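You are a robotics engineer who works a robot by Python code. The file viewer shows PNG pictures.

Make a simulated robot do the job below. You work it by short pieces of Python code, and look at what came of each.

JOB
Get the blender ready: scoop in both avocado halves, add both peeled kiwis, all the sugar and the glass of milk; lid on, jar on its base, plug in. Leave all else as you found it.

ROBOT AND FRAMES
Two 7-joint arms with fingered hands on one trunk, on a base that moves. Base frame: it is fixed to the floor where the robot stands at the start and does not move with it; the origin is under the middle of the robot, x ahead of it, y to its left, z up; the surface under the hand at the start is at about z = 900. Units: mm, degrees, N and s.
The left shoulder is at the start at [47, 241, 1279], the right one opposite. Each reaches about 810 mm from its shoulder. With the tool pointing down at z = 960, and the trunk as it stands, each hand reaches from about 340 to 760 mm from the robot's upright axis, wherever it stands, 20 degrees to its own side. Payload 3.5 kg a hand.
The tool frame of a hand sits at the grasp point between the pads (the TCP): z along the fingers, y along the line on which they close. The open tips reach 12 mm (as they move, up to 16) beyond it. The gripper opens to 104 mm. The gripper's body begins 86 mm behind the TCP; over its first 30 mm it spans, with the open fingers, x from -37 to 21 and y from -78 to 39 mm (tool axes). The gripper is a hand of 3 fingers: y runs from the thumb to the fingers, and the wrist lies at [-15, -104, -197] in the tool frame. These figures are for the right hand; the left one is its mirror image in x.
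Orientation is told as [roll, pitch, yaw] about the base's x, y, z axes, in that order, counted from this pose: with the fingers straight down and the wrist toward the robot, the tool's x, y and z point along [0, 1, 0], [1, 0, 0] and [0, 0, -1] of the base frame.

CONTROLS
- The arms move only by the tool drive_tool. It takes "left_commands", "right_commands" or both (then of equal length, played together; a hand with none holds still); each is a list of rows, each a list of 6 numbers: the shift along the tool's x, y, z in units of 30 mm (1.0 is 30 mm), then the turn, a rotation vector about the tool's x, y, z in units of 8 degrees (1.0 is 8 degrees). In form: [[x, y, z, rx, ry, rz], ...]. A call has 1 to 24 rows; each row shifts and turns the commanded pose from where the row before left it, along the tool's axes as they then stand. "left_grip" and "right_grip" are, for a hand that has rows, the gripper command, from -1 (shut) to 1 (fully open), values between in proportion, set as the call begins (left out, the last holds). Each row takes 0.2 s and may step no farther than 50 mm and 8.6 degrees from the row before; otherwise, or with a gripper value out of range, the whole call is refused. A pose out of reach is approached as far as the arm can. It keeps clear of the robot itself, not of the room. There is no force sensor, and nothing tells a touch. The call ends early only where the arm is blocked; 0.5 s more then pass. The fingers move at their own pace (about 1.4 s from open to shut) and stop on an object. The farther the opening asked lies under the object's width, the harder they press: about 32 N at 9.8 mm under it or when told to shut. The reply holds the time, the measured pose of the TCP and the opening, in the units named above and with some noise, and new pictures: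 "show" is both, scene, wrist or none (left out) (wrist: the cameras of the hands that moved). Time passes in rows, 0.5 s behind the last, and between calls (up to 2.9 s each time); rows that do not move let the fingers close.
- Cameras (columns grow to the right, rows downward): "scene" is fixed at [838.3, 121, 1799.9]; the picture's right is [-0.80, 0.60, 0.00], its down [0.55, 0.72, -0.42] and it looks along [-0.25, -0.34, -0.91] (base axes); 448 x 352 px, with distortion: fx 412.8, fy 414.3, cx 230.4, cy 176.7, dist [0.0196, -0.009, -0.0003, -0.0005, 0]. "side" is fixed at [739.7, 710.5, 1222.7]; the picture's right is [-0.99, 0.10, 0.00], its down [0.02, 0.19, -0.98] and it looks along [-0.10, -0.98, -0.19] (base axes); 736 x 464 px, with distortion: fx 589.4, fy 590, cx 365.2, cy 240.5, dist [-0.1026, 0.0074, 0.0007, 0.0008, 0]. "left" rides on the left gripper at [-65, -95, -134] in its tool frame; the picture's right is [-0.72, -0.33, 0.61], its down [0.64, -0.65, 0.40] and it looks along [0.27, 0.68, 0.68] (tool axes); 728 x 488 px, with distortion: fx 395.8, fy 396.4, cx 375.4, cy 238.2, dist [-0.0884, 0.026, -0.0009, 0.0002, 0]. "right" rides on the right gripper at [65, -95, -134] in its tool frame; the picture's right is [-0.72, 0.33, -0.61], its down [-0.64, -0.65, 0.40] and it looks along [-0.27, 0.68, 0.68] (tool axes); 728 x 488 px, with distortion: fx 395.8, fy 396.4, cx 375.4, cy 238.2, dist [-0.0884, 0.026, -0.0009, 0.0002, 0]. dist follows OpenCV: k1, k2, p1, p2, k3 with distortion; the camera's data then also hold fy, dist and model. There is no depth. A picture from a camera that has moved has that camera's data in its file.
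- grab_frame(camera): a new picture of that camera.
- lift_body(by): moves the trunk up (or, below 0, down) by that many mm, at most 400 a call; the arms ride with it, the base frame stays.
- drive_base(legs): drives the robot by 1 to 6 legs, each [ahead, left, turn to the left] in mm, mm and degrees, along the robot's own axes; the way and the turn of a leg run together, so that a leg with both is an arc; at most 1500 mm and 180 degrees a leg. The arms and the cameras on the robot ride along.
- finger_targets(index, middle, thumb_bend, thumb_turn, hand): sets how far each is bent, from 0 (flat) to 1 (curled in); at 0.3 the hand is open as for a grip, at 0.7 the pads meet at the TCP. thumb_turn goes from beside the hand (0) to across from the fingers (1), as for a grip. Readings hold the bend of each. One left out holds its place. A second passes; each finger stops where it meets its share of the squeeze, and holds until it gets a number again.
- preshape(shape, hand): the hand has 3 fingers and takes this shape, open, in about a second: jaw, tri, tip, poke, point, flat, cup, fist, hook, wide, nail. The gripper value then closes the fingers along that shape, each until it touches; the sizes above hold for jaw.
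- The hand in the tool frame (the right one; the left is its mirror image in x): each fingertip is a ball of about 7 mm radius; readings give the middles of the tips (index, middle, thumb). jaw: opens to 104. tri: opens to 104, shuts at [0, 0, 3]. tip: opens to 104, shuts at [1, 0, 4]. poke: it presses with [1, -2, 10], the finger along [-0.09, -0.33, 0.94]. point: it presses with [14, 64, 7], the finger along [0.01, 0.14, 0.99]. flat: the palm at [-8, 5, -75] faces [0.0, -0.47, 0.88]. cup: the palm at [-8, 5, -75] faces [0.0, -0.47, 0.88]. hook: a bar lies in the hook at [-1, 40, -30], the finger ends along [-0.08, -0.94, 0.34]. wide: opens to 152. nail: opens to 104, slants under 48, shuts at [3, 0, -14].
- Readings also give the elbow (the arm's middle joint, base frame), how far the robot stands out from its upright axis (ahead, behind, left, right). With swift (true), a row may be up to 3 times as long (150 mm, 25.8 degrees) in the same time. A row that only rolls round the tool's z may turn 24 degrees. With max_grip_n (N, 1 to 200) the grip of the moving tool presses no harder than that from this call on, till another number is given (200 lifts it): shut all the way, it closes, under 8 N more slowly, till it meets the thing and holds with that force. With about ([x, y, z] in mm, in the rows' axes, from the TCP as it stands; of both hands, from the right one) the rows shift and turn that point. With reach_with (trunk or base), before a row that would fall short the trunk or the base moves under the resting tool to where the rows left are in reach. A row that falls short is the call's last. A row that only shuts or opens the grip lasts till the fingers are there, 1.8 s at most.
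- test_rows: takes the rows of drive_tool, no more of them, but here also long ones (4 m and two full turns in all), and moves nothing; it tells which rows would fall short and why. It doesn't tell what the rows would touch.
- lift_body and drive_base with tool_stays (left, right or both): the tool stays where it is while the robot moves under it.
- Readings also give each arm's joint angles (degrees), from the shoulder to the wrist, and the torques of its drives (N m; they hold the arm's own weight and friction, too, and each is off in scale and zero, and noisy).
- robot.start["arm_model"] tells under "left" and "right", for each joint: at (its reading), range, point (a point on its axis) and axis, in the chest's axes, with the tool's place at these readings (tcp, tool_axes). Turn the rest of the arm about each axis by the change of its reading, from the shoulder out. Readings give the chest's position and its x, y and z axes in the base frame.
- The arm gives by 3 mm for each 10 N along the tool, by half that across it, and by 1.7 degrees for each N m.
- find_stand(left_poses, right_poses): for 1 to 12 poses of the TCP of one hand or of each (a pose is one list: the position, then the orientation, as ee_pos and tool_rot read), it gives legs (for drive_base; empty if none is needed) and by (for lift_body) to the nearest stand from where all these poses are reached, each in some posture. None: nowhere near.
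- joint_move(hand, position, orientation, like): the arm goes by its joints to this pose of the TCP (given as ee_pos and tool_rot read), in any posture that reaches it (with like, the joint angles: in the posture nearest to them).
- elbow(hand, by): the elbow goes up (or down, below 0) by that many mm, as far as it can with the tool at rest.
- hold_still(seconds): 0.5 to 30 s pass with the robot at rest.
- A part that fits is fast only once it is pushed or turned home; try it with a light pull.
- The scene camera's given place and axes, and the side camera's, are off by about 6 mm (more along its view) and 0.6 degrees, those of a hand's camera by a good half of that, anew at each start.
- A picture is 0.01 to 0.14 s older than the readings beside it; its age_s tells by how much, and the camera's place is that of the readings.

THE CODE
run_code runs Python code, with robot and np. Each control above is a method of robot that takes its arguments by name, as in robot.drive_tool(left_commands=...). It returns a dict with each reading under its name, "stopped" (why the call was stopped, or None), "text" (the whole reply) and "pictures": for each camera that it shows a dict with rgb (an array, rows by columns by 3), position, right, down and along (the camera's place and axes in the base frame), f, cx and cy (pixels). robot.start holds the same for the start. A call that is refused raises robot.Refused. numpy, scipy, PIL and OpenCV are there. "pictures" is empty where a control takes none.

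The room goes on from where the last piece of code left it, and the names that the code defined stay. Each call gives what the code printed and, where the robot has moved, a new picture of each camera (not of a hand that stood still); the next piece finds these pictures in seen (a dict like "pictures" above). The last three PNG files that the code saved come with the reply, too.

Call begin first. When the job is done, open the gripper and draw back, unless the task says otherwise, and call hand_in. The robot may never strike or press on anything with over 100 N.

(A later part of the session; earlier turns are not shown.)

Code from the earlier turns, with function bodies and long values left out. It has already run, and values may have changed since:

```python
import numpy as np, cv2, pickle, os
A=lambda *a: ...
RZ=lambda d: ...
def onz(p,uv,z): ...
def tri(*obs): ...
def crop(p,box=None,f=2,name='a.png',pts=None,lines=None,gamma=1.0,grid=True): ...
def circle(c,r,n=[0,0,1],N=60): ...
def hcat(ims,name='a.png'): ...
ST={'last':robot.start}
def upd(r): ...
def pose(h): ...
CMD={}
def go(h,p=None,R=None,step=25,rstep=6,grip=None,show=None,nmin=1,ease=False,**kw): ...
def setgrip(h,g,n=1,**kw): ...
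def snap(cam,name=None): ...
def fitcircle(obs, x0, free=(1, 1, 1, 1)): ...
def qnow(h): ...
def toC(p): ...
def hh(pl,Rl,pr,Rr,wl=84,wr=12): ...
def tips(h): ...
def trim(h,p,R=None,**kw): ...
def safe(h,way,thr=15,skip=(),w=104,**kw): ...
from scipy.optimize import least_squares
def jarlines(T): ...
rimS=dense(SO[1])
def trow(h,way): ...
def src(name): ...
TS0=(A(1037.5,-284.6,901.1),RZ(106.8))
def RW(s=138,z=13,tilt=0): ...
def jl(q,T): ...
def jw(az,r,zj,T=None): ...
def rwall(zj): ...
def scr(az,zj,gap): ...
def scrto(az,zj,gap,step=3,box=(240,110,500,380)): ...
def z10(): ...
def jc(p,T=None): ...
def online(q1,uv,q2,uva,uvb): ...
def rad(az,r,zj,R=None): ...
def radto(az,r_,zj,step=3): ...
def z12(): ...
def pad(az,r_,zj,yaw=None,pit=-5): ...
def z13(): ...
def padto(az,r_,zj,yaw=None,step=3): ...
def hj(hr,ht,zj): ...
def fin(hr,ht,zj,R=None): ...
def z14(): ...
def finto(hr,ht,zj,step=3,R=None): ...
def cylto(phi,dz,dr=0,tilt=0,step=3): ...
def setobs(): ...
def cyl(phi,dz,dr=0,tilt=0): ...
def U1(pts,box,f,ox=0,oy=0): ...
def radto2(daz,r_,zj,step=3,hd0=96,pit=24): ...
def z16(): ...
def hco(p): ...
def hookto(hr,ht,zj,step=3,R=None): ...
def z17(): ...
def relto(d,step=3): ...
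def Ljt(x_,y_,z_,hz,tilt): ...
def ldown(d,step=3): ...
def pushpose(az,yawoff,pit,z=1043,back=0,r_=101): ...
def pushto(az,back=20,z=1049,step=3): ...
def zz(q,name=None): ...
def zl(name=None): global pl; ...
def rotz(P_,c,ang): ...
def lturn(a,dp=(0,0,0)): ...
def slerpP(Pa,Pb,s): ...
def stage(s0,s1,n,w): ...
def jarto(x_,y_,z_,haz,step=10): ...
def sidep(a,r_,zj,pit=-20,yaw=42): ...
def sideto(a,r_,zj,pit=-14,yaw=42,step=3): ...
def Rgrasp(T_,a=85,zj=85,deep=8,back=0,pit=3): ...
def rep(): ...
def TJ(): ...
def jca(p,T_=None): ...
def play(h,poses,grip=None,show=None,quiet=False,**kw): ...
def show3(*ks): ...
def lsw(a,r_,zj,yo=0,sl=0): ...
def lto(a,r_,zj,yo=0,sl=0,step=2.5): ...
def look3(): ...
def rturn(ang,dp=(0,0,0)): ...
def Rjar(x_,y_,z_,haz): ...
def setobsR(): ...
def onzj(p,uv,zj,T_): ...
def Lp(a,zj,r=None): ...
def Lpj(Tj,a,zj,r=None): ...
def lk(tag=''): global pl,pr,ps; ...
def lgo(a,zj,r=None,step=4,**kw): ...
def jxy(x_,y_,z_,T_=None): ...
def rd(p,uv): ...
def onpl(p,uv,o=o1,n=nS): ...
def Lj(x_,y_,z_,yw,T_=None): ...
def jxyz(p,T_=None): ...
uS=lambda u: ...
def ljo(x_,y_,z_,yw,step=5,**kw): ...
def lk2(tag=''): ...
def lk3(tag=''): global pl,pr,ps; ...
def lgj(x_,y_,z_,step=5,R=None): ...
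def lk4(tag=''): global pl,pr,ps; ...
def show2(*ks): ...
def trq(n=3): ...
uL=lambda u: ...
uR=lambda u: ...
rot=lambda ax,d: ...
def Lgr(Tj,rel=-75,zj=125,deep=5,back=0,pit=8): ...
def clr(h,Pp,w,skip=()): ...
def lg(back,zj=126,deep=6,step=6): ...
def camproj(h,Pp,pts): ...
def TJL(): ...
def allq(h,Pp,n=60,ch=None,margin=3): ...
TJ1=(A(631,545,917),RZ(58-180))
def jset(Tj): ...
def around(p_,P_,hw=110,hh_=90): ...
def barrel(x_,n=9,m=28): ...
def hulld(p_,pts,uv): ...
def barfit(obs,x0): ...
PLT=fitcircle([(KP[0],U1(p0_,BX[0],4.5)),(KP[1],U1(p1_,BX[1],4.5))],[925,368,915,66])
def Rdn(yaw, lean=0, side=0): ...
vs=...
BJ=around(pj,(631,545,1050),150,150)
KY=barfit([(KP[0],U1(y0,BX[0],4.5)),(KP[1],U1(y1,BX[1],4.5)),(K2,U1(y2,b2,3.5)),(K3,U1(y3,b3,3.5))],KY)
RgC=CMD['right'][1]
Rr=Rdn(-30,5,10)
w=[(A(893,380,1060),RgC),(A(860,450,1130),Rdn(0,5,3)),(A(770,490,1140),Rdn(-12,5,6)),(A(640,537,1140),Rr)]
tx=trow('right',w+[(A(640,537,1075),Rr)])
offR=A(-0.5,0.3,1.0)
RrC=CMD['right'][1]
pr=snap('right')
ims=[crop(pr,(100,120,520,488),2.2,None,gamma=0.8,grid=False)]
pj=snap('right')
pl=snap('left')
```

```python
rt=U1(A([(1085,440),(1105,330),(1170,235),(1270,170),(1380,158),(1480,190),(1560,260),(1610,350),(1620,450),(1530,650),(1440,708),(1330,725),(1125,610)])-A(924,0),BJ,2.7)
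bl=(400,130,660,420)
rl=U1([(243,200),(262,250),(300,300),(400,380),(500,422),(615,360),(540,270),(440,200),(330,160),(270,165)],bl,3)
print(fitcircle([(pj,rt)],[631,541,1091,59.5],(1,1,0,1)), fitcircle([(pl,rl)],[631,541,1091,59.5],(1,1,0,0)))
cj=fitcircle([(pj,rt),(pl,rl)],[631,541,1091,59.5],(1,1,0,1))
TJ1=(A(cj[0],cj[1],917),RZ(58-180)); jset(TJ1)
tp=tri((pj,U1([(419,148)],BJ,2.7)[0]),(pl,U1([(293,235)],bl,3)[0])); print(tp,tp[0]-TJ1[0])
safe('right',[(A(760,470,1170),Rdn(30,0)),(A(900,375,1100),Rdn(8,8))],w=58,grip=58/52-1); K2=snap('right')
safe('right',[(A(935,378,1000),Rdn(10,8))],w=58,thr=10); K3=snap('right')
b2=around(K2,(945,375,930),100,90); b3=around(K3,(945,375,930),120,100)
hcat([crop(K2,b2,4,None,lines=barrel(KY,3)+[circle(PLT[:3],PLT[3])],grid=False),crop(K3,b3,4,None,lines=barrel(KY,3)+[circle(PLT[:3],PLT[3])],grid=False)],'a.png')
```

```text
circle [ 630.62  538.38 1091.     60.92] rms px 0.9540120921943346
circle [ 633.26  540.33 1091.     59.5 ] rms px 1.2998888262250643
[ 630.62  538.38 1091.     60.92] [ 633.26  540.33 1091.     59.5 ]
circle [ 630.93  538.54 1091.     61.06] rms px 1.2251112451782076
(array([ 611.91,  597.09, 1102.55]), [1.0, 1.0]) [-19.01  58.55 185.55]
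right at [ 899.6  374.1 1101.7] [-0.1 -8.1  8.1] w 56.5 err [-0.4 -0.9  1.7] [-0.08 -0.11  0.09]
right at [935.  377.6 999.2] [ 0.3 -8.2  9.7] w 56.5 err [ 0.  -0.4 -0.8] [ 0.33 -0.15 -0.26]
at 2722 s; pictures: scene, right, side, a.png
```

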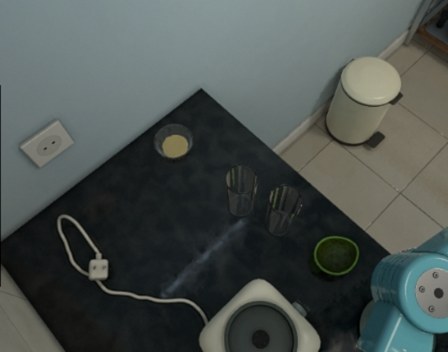

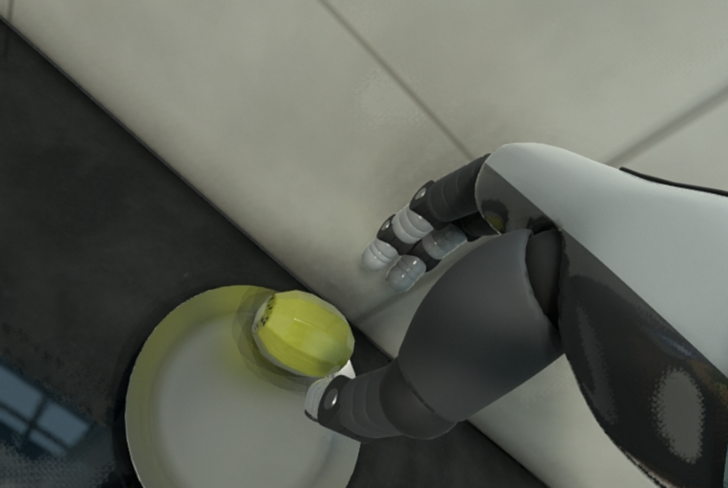

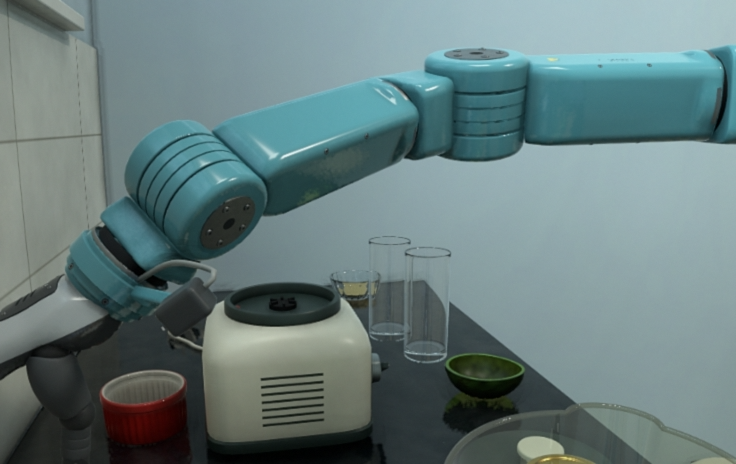

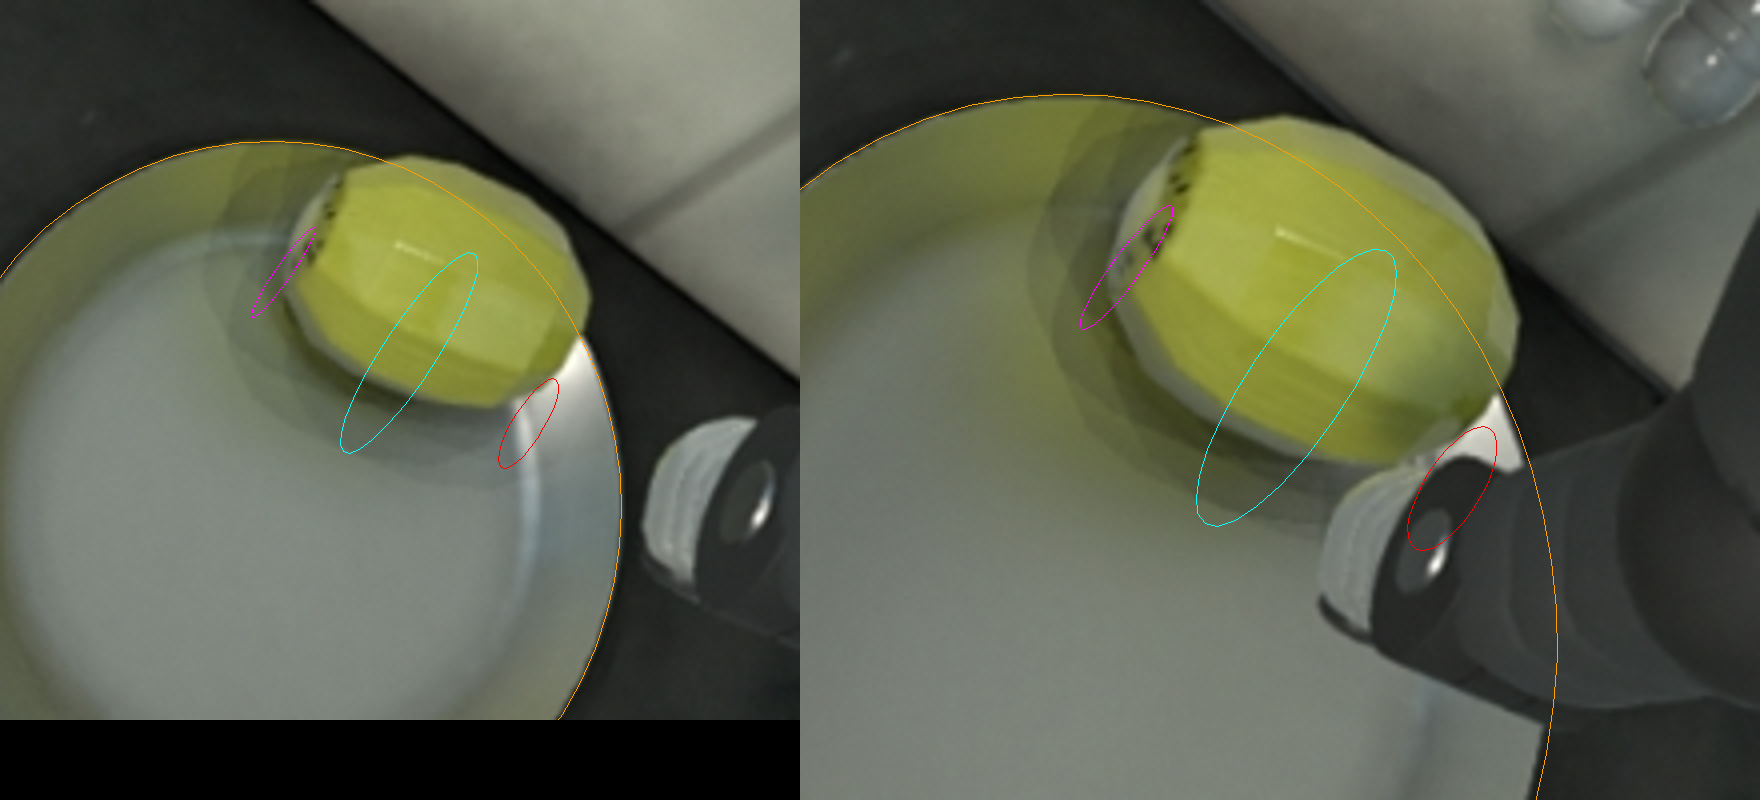

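```python
y2=[(285,265),(300,215),(345,168),(410,155),(460,168),(550,215),(590,295),(580,340),(555,375),(495,405),(440,400),(350,365),(295,320)]
y3=A([(1110,270),(1130,205),(1200,130),(1290,116),(1350,130),(1460,195),(1518,320),(1510,370),(1470,420),(1390,465),(1320,455),(1200,405),(1130,340)])-A(800,0)
def barfit2(obs,x0,free):
    x0=A(x0); free=np.array(free,bool)
    def f(y):
        x_=x0.copy(); x_[free]=y; return np.concatenate([hulld(p_,np.vstack(barrel(x_)),uv) for p_,uv in obs])
    s=least_squares(f,x0[free],diff_step=1e-4); x_=x0.copy(); x_[free]=s.x; print(x_.round(1),'rms',np.sqrt(np.mean(s.fun**2)).round(2)); return x_
ob=[(K2,U1(y2,b2,4)),(K3,U1(y3,b3,4))]
KY2=barfit2(ob,[965,378,931,103,22.3,58,10],(1,1,1,1,0,0,0))
KY3=barfit2(ob,[965,378,931,103,22.3,58,10],(1,1,0,1,0,0,0))
print(toC(KY3[:3]))
# wall foot from the picture
for uv in U1([(320,8),(560,200),(795,380)],b2,4): print(toC(onz(K2,uv,900)))
for uv in U1(A([(1220,8),(1500,240),(1670,385)])-A(800,0),b3,4): print(toC(onz(K3,uv,900)))
```

```text
[961.4 381.  932.9 112.6  22.3  58.   10. ] rms 1.23
[962.6 380.7 931.  111.9  22.3  58.   10. ] rms 1.28
[1001.15  263.15  931.  ]
[1058.09  314.23  900.  ]
[1057.56  240.88  900.  ]
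[1057.98  163.21  900.  ]
[1056.94  296.31  900.  ]
[1058.68  227.26  900.  ]
[1058.62  180.77  900.  ]
at 2722 s; pictures: none, as the robot has not moved
```

```python
Rg=Rdn(22,15); pg=A(962,382,926.5)
print(trow('right',[(pg-Rg[:,2]*55,Rg),(pg,Rg)]))
go('right',pg-Rg[:,2]*55,Rg,step=10,grip=53/52-1)
e=np.mean([pose('right')[0]-CMD['right'][0]]+[upd(robot.hold_still(seconds=0.5)) and pose('right')[0]-CMD['right'][0] for i in range(2)],0); print(e); offR=e
ims=[]
for b_ in (22,9):
    go('right',pg-Rg[:,2]*b_-offR,Rg,step=5); print(ST['last']['right_joint torques'],tips('right').round(1).tolist())
    pr=snap('right'); ims.append(crop(pr,(200,150,500,460),3,None,grid=False))
hcat(ims,'a.png')
```

```text
every row is in reach
right fingertips at the last pose, as now bent (base frame): [[993.0, 402.0, 933.0], [1000.0, 386.0, 933.0], [930.0, 369.0, 914.0]]
right at [949.8 376.6 978.6] [  0.  -15.2  22.2] w 53.2 err [ 1.   -0.07 -1.03] [ 0.08 -0.19  0.2 ]
[ 1.03 -0.2  -0.93]
right at [955.9 380.8 949.3] [  0.2 -15.3  22. ] w 53.2 err [0.21 0.73 0.62] [ 0.29 -0.21  0.05]
[15.16, 1.06, 3.08, -0.96, -0.14, 0.69, 0.12] [[984.0, 398.9, 954.3], [991.3, 383.4, 954.4], [926.3, 369.0, 938.1]]
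right at [958.8 381.8 935.5] [  0.2 -15.3  22. ] w 53.2 err [-0.01  0.47 -0.62] [ 0.29 -0.21  0.05]
[15.1, 0.96, 2.98, -0.98, -0.06, 0.8, 0.06] [[986.9, 399.9, 940.5], [994.2, 384.4, 940.6], [929.2, 370.0, 924.3]]
at 2727 s; pictures: scene, right, side, a.png
```

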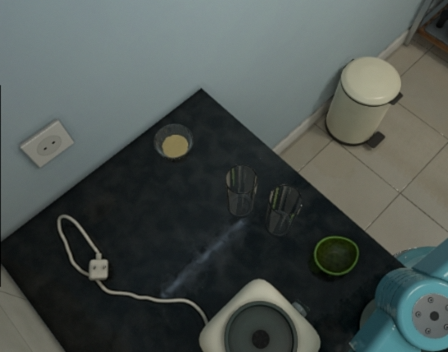

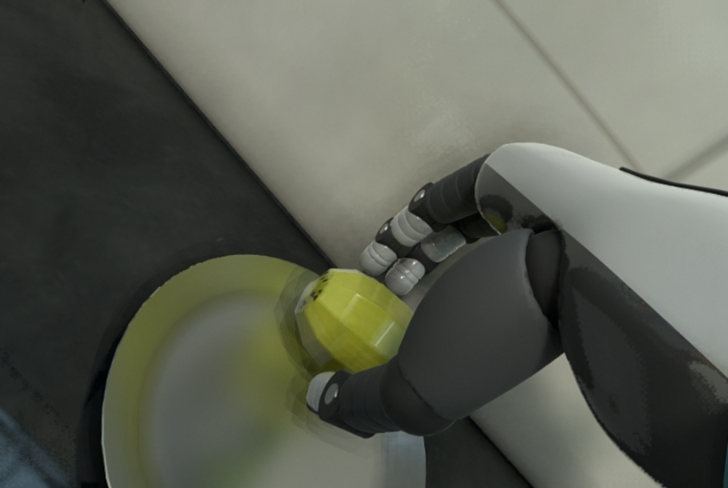

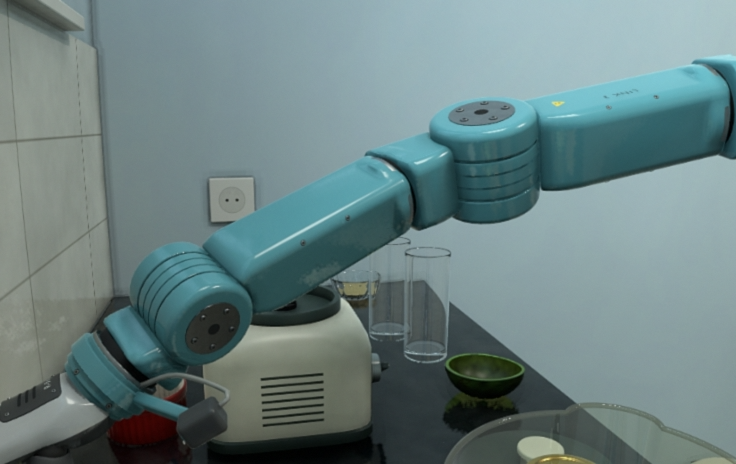

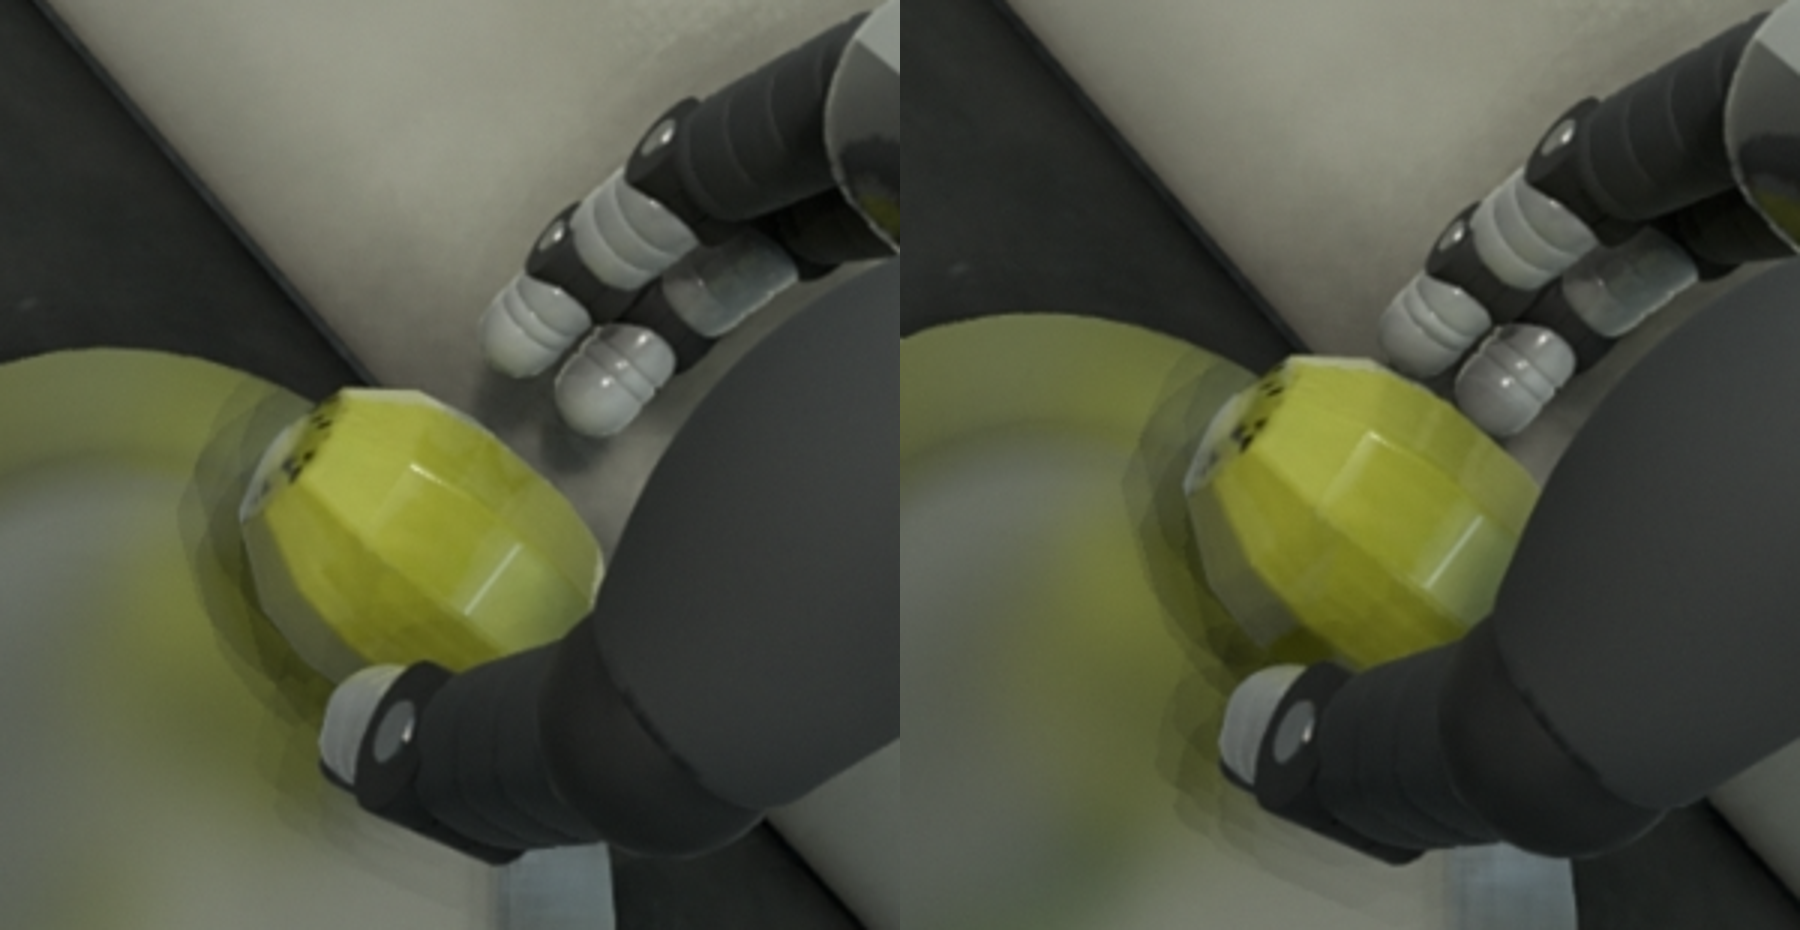

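```python
go('right',pg+Rg[:,2]*0.5-offR,Rg,step=4); print(ST['last']['right_joint torques'],tips('right').round(1).tolist())
setgrip('right',-1,n=8,max_grip_n=5); rep()
pr=snap('right'); ims=[crop(pr,(200,150,500,460),3,None,grid=False)]
go('right',CMD['right'][0]+A(-8,-2,25),Rg,step=5); rep()
upd(robot.hold_still(seconds=1)); rep()
pr=snap('right'); ims.append(crop(pr,(200,150,500,460),3,None,grid=False))
hcat(ims,'a.png')
```

```text
right at [961.3 384.6 927.3] [  0.2 -15.3  22. ] w 53.2 err [0.21 2.35 0.36] [ 0.29 -0.21  0.05]
[15.81, 1.99, 2.52, -0.64, -0.05, 0.72, 0.04] [[989.4, 402.7, 932.3], [996.7, 387.2, 932.4], [931.7, 372.8, 916.1]]
right at [961.4 384.5 927.5] [  0.1 -15.3  22. ] w 40.2 err [0.31 2.25 0.56] [ 0.2  -0.24  0.03]
R 40.2 [[5.8, 25.7, 3.8], [-11.0, 27.0, 3.4], [0.5, -28.4, 3.2]] [15.3, 1.79, 2.53, -0.96, 0.03, 0.67, 0.06] | L 101.4 [[-5.6, 59.1, 2.1], [10.8, 59.0, 4.0], [0.1, -60.3, 2.5]] [9.89, -0.98, 6.23, 0.36]
right at [954.4 380.8 953. ] [  0.2 -15.4  22. ] w 40.2 err [1.31 0.55 1.06] [ 0.33 -0.3   0.05]
R 40.2 [[5.8, 25.7, 3.8], [-11.0, 27.0, 3.4], [0.5, -28.4, 3.2]] [15.76, 1.47, 3.66, -0.87, 0.0, 0.6, 0.02] | L 101.4 [[-5.6, 59.1, 2.1], [10.8, 59.0, 4.0], [0.1, -60.3, 2.5]] [10.5, -0.48, 6.28, 0.62]
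R 40.2 [[5.8, 25.7, 3.8], [-11.0, 27.0, 3.4], [0.5, -28.4, 3.2]] [15.63, 1.08, 3.6, -1.04, -0.09, 0.75, 0.07] | L 101.4 [[-5.6, 59.1, 2.1], [10.8, 59.0, 4.0], [0.1, -60.3, 2.5]] [10.3, -1.13, 5.98, 0.29]
at 2733 s; pictures: scene, right, side, a.png
```

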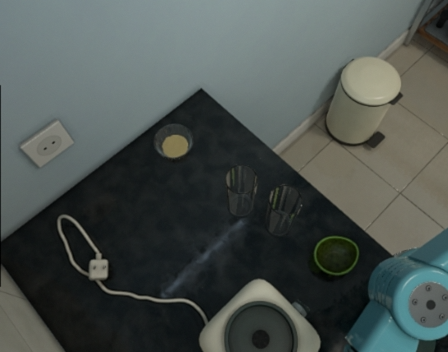

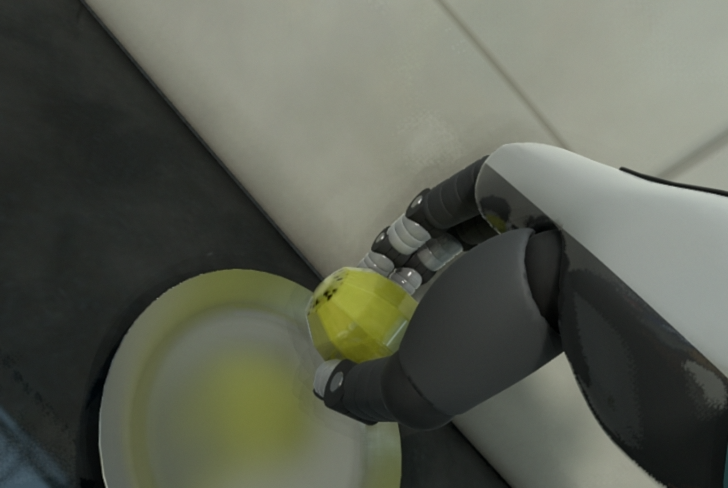

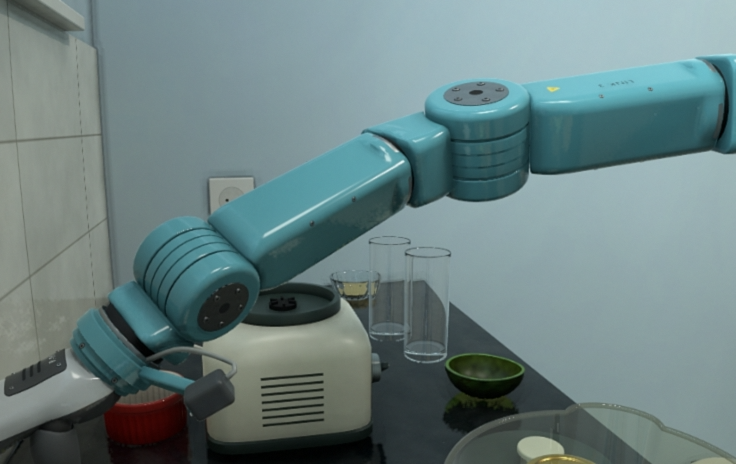

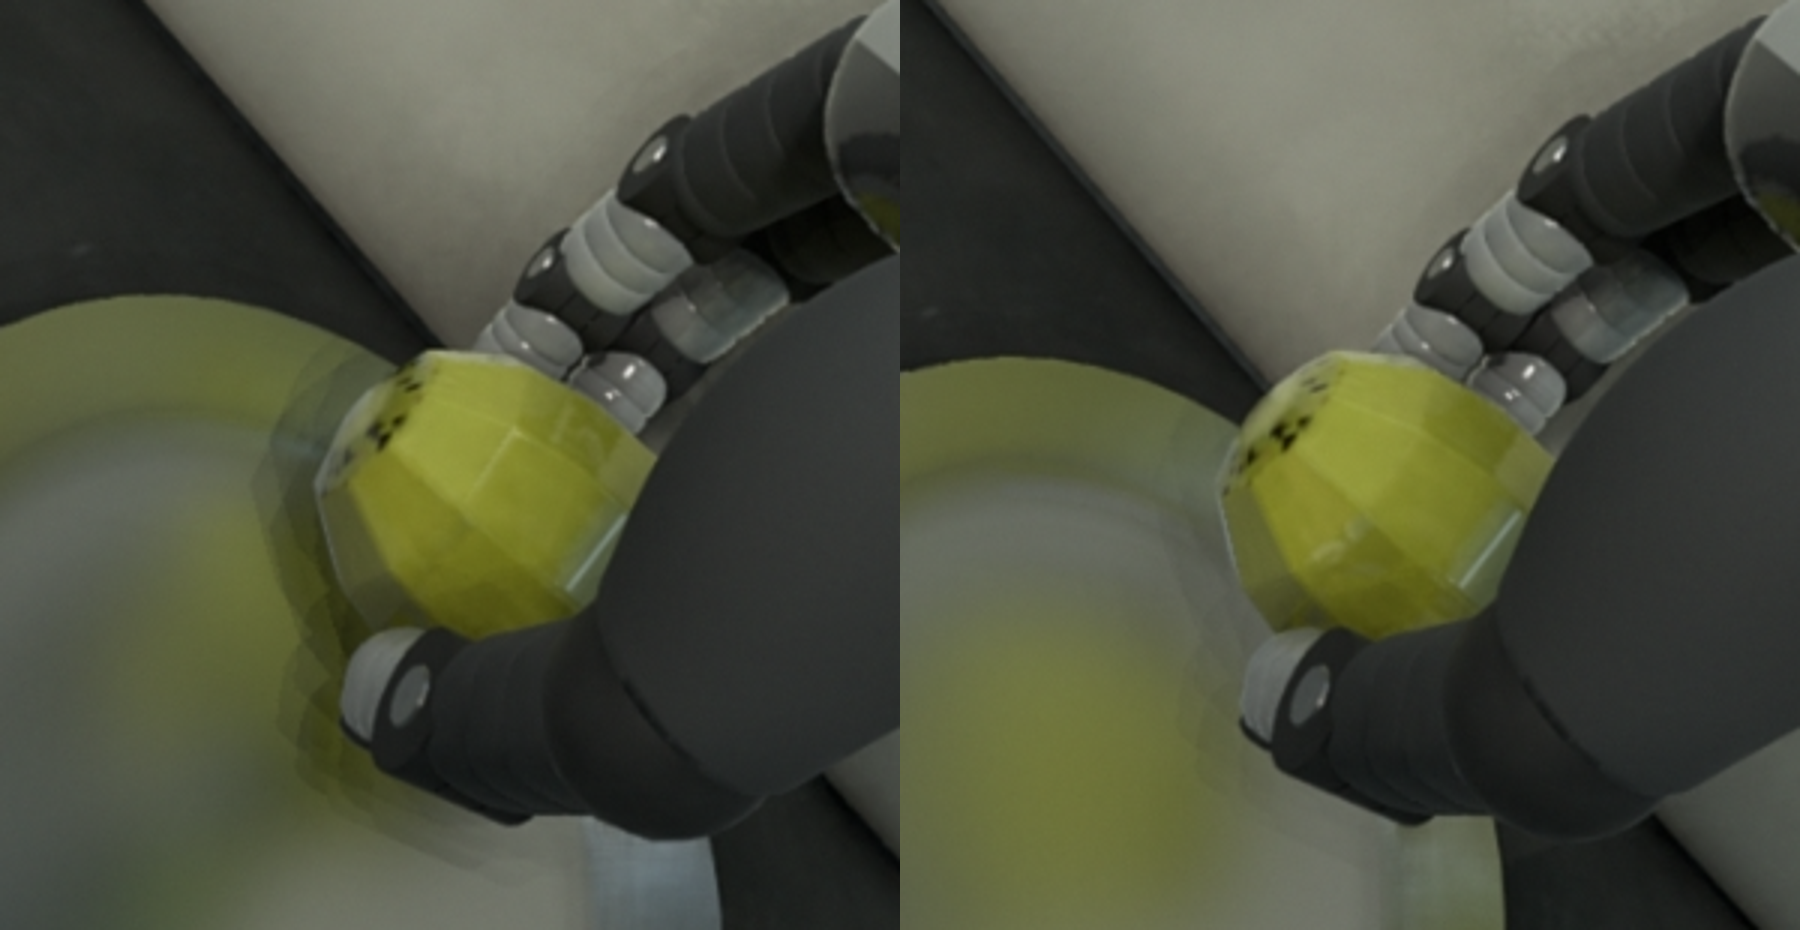

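```python
Rr=Rdn(15,4,3); pd_=TJ1[0]+A(12,5,0); pd_[2]=1092
w=[(A(925,385,1050),Rdn(18,12)),(A(860,450,1130),Rdn(15,8,0)),(A(770,490,1145),Rdn(15,5,3)),(pd_+A(0,0,50),Rr)]
tx=trow('right',w+[(pd_,Rr)]); print(tx)
if 'every row' in tx:
    safe('right',w,w=40,thr=8,skip=('plate',),step=15,rstep=4); rep()
    offR=np.mean([pose('right')[0]-CMD['right'][0]]+[upd(robot.hold_still(seconds=0.5)) and pose('right')[0]-CMD['right'][0]],0)
    go('right',pd_-offR,Rr,step=8); print([ (t-TJ1[0]).round() for t in tips('right')])
    pr=snap('right'); pl=snap('left')
    crop(pr,(100,150,520,488),2.4,'a.png',lines=jarlines(TJ1)[:1],gamma=0.8)
    crop(pl,(400,50,728,420),2.4,'b.png',lines=jarlines(TJ1)[:1],gamma=0.8)
```

```text
every row is in reach
right fingertips at the last pose, as now bent (base frame): [[667.0, 557.0, 1090.0], [672.0, 541.0, 1089.0], [616.0, 537.0, 1087.0]]
right at [ 641.6  544.5 1143.1] [ 2.8 -4.3 15. ] w 39.8 err [-1.33  0.96  1.1 ] [-0.12 -0.34 -0.01]
R 39.8 [[5.8, 25.7, 3.8], [-12.0, 27.2, 2.7], [0.5, -28.4, 3.2]] [12.49, 0.07, 4.91, -1.67, -0.66, 0.08, 0.04] | L 101.4 [[-5.6, 59.1, 2.1], [10.8, 59.0, 4.0], [0.1, -60.3, 2.5]] [10.17, -1.06, 6.41, 0.56]
right at [ 644.3  544.  1091.6] [ 2.8 -4.3 15. ] w 39.8 err [0.24 1.23 0.6 ] [-0.12 -0.34 -0.01]
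[array([ 37.,  18., 173.]), array([ 43.,   2., 173.]), array([-14.,  -1., 169.])]
at 2743 s; pictures: scene, right, side, a.png, b.png
```

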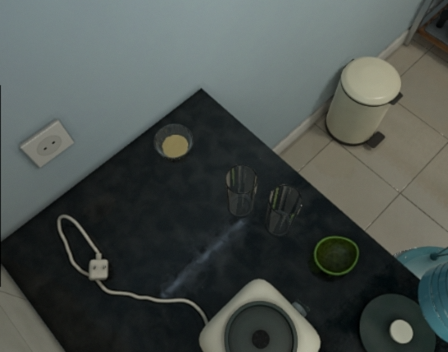

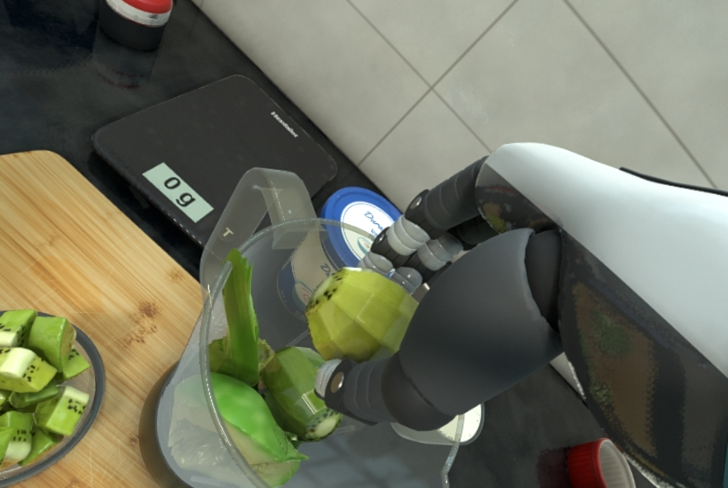

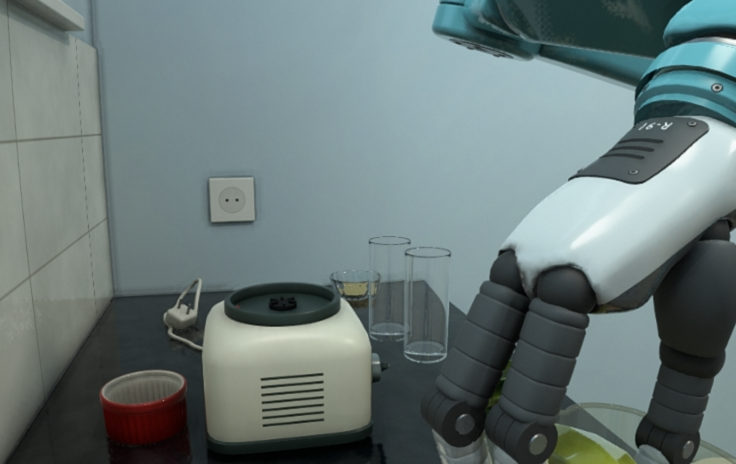

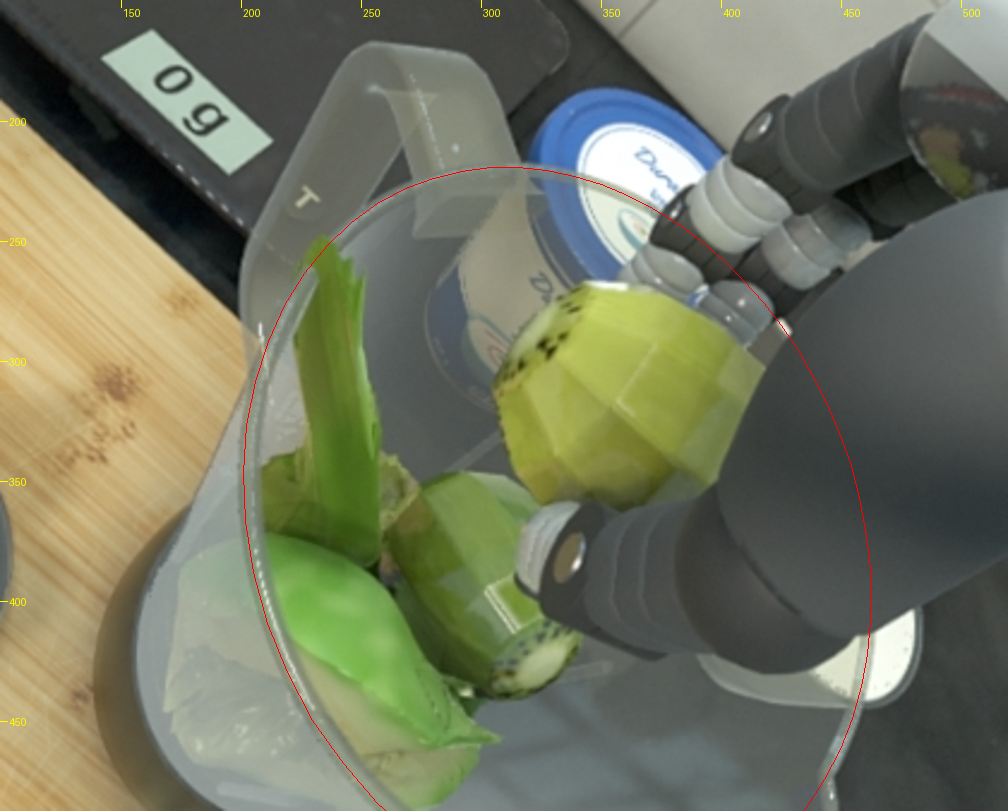

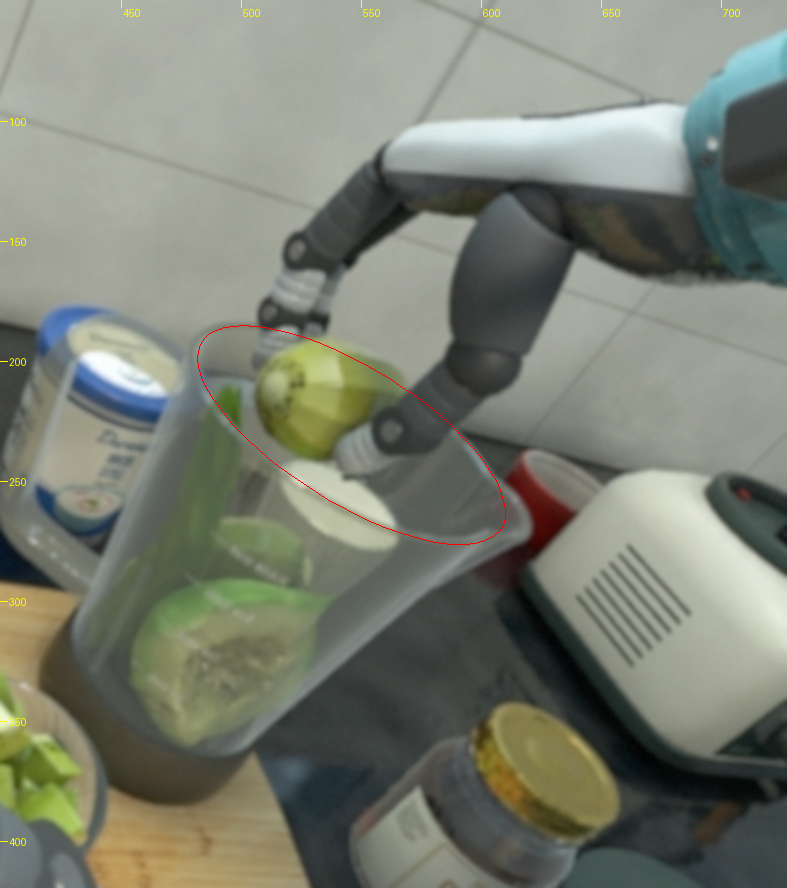

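```python
go('right',pd_+A(-1,6,1)-offR,Rr,step=4)
setgrip('right',49/52-1,n=5); rep()
pr=snap('right'); ims=[crop(pr,(100,150,520,488),2.2,None,gamma=0.8,grid=False)]
go('right',pd_+A(-1,6,60)-offR,Rr,step=10)
PTOP=(vs[7][0][0]+A(0,-6,0),vs[7][0][1])
safe('right',[PTOP],w=52)
pj=snap('right'); pl=snap('left')
ims.append(crop(pj,BJ,2.7,None,gamma=0.8,grid=False,lines=jarlines(TJ1)[:1])); hcat(ims,'a.png')
crop(pl,bl,3,'b.png',lines=jarlines(TJ1)[:1],gamma=0.8)
```

```text
right at [ 641.7  547.8 1091.9] [ 2.8 -4.3 15. ] w 39.8 err [-1.36 -0.97 -0.1 ] [-0.12 -0.34 -0.01]
right at [ 642.1  548.1 1091.8] [ 2.8 -4.3 15. ] w 47.9 err [-0.96 -0.67 -0.2 ] [-0.12 -0.34 -0.01]
R 47.9 [[5.6, 33.0, 3.3], [-11.2, 31.6, 3.8], [-1.3, -31.9, 3.0]] [12.25, -0.3, 4.83, -1.01, -0.61, 0.05, 0.02] | L 101.4 [[-5.6, 59.1, 2.1], [10.8, 59.0, 4.0], [0.1, -60.3, 2.5]] [10.21, -1.24, 6.38, 0.41]
right at [ 641.4  550.  1150.7] [ 2.8 -4.3 14.9] w 47.8 err [-1.66  1.23 -0.3 ] [-0.12 -0.34 -0.11]
right at [ 638.8  541.6 1175.7] [ 0.1 14.6 60.1] w 47.8 err [ 0.57  0.64 -0.97] [ 0.39 -0.12  0.07]
at 2749 s; pictures: scene, right, side, a.png, b.png
```

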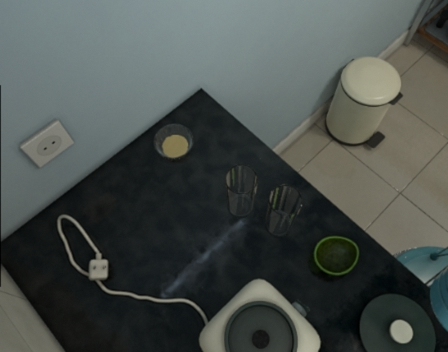

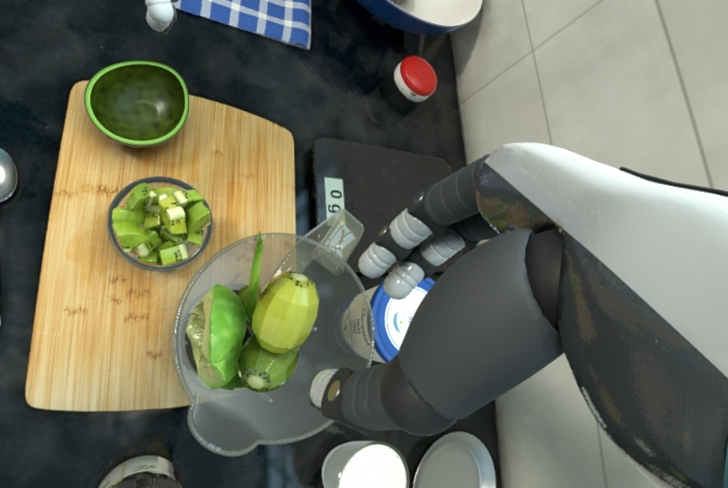

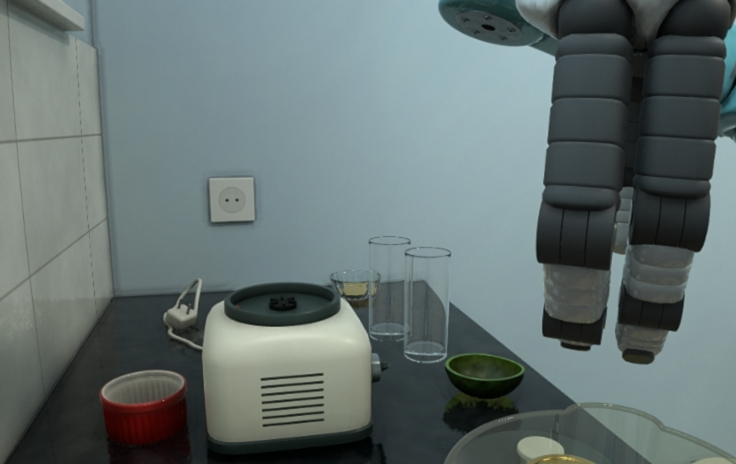

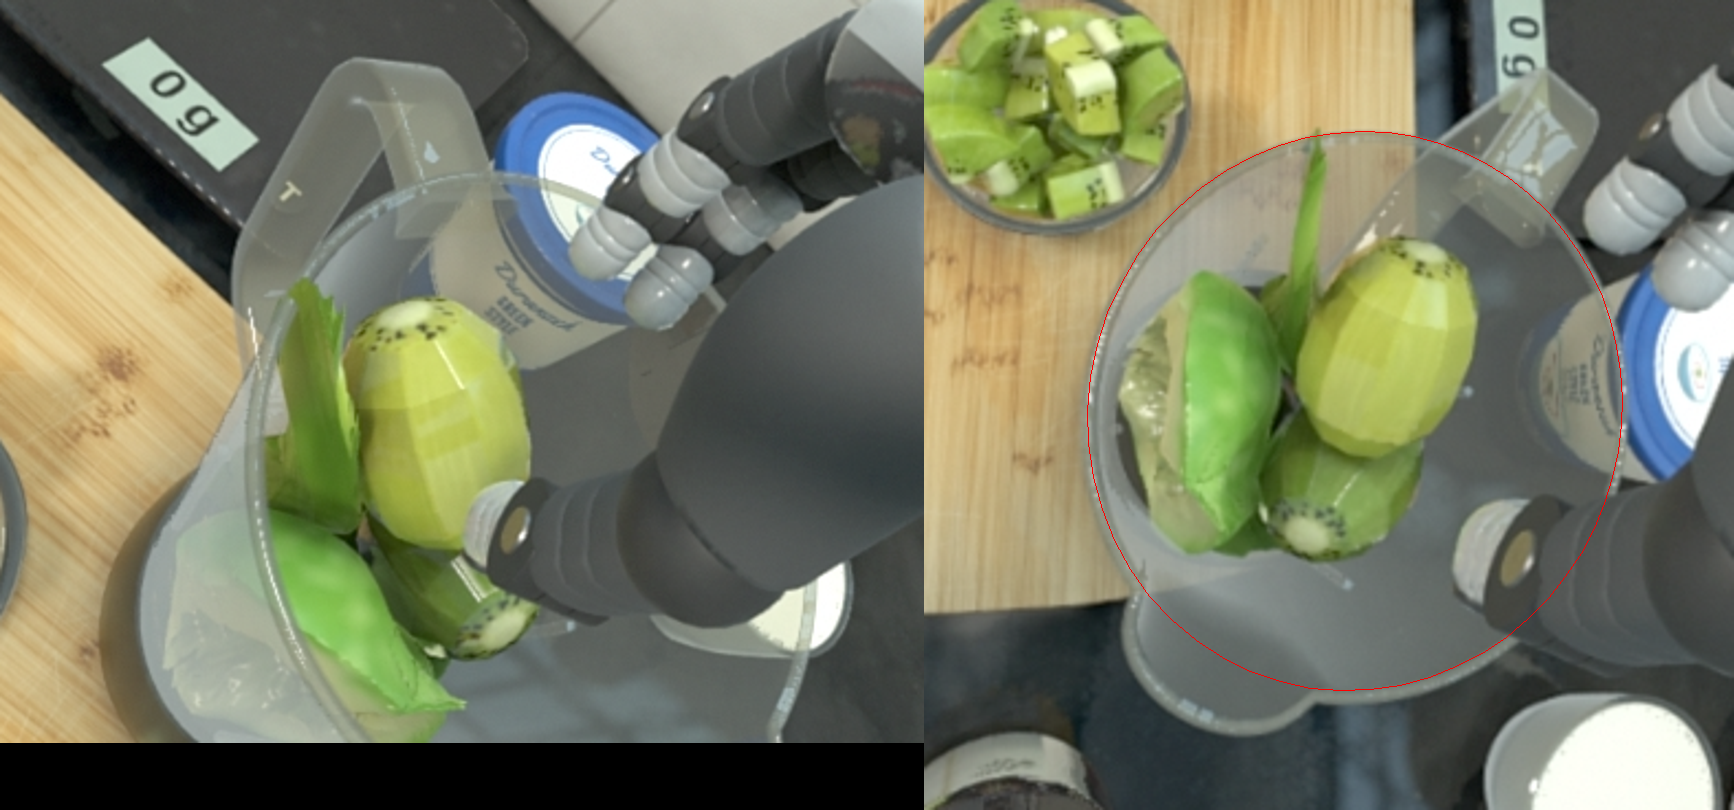

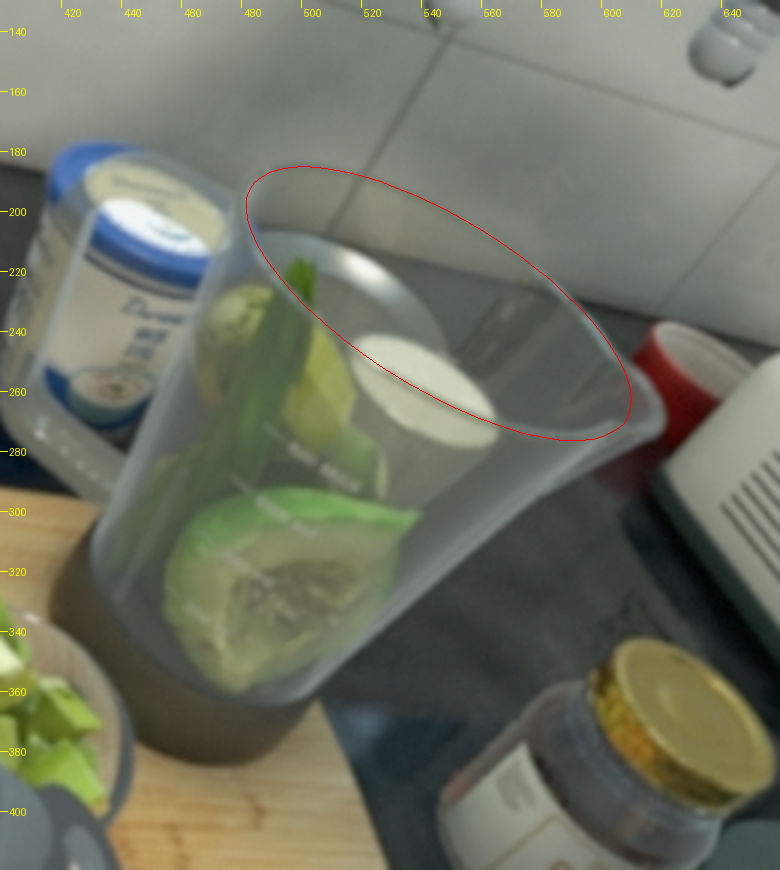

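```python
tp=tri((pj,U1([(394,128)],BJ,2.7)[0]),(pl,U1([(298,258)],bl,3)[0])); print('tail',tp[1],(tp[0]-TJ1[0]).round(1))
tp=tri((pj,U1([(491,255)],BJ,2.7)[0]),(pl,U1([(235,305)],bl,3)[0])); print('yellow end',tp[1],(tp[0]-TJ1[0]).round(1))
for n in ['RW','sfit3','spc','hc','Ltop']:
    try: print(src(n))
    except Exception as e: print(n,e)
print(TS0, np.shape(rimS), np.round(rimS[::6],1), RW())
```

```text
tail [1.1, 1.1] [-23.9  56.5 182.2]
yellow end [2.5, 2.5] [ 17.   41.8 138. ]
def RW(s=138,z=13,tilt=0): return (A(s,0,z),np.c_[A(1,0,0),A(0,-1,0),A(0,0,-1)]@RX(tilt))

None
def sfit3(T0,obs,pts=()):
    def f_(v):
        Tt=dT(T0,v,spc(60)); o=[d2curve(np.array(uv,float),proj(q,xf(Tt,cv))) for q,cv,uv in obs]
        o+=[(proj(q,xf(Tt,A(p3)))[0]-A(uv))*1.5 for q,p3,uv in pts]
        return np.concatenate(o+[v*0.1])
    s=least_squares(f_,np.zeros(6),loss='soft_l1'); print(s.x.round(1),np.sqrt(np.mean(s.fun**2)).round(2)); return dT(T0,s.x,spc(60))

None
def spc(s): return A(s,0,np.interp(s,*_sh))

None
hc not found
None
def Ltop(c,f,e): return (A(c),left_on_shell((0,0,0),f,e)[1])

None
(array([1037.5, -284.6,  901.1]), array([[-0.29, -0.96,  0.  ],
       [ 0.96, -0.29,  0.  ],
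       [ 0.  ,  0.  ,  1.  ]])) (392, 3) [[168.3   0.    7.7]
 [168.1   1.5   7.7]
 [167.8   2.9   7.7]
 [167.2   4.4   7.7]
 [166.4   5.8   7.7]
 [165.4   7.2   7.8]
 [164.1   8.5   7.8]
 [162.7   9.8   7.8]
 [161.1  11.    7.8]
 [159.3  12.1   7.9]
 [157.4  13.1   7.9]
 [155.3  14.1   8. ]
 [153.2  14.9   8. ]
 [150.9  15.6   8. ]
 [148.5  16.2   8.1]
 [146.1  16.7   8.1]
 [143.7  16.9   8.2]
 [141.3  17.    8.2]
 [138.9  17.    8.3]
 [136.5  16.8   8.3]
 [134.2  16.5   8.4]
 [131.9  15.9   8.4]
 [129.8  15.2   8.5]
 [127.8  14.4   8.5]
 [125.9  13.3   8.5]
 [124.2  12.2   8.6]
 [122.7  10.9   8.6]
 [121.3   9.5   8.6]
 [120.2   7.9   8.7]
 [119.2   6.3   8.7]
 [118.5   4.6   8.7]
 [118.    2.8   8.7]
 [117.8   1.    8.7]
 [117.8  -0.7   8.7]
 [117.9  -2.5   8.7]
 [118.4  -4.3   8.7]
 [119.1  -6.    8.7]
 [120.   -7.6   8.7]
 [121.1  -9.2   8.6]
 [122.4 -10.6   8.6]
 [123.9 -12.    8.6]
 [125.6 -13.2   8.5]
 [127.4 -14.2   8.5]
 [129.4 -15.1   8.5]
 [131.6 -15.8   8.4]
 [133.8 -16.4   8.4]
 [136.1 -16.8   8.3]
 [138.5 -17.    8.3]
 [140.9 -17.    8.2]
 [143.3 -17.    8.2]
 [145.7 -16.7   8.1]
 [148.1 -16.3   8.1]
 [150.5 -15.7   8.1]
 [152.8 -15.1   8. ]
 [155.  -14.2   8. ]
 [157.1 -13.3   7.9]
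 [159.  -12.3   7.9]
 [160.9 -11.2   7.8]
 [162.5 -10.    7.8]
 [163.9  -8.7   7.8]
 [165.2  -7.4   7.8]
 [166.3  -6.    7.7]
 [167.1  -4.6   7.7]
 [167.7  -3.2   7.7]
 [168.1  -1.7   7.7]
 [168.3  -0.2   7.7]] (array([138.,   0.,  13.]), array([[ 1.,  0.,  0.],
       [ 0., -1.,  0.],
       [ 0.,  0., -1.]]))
at 2749 s; pictures: none, as the robot has not moved
```

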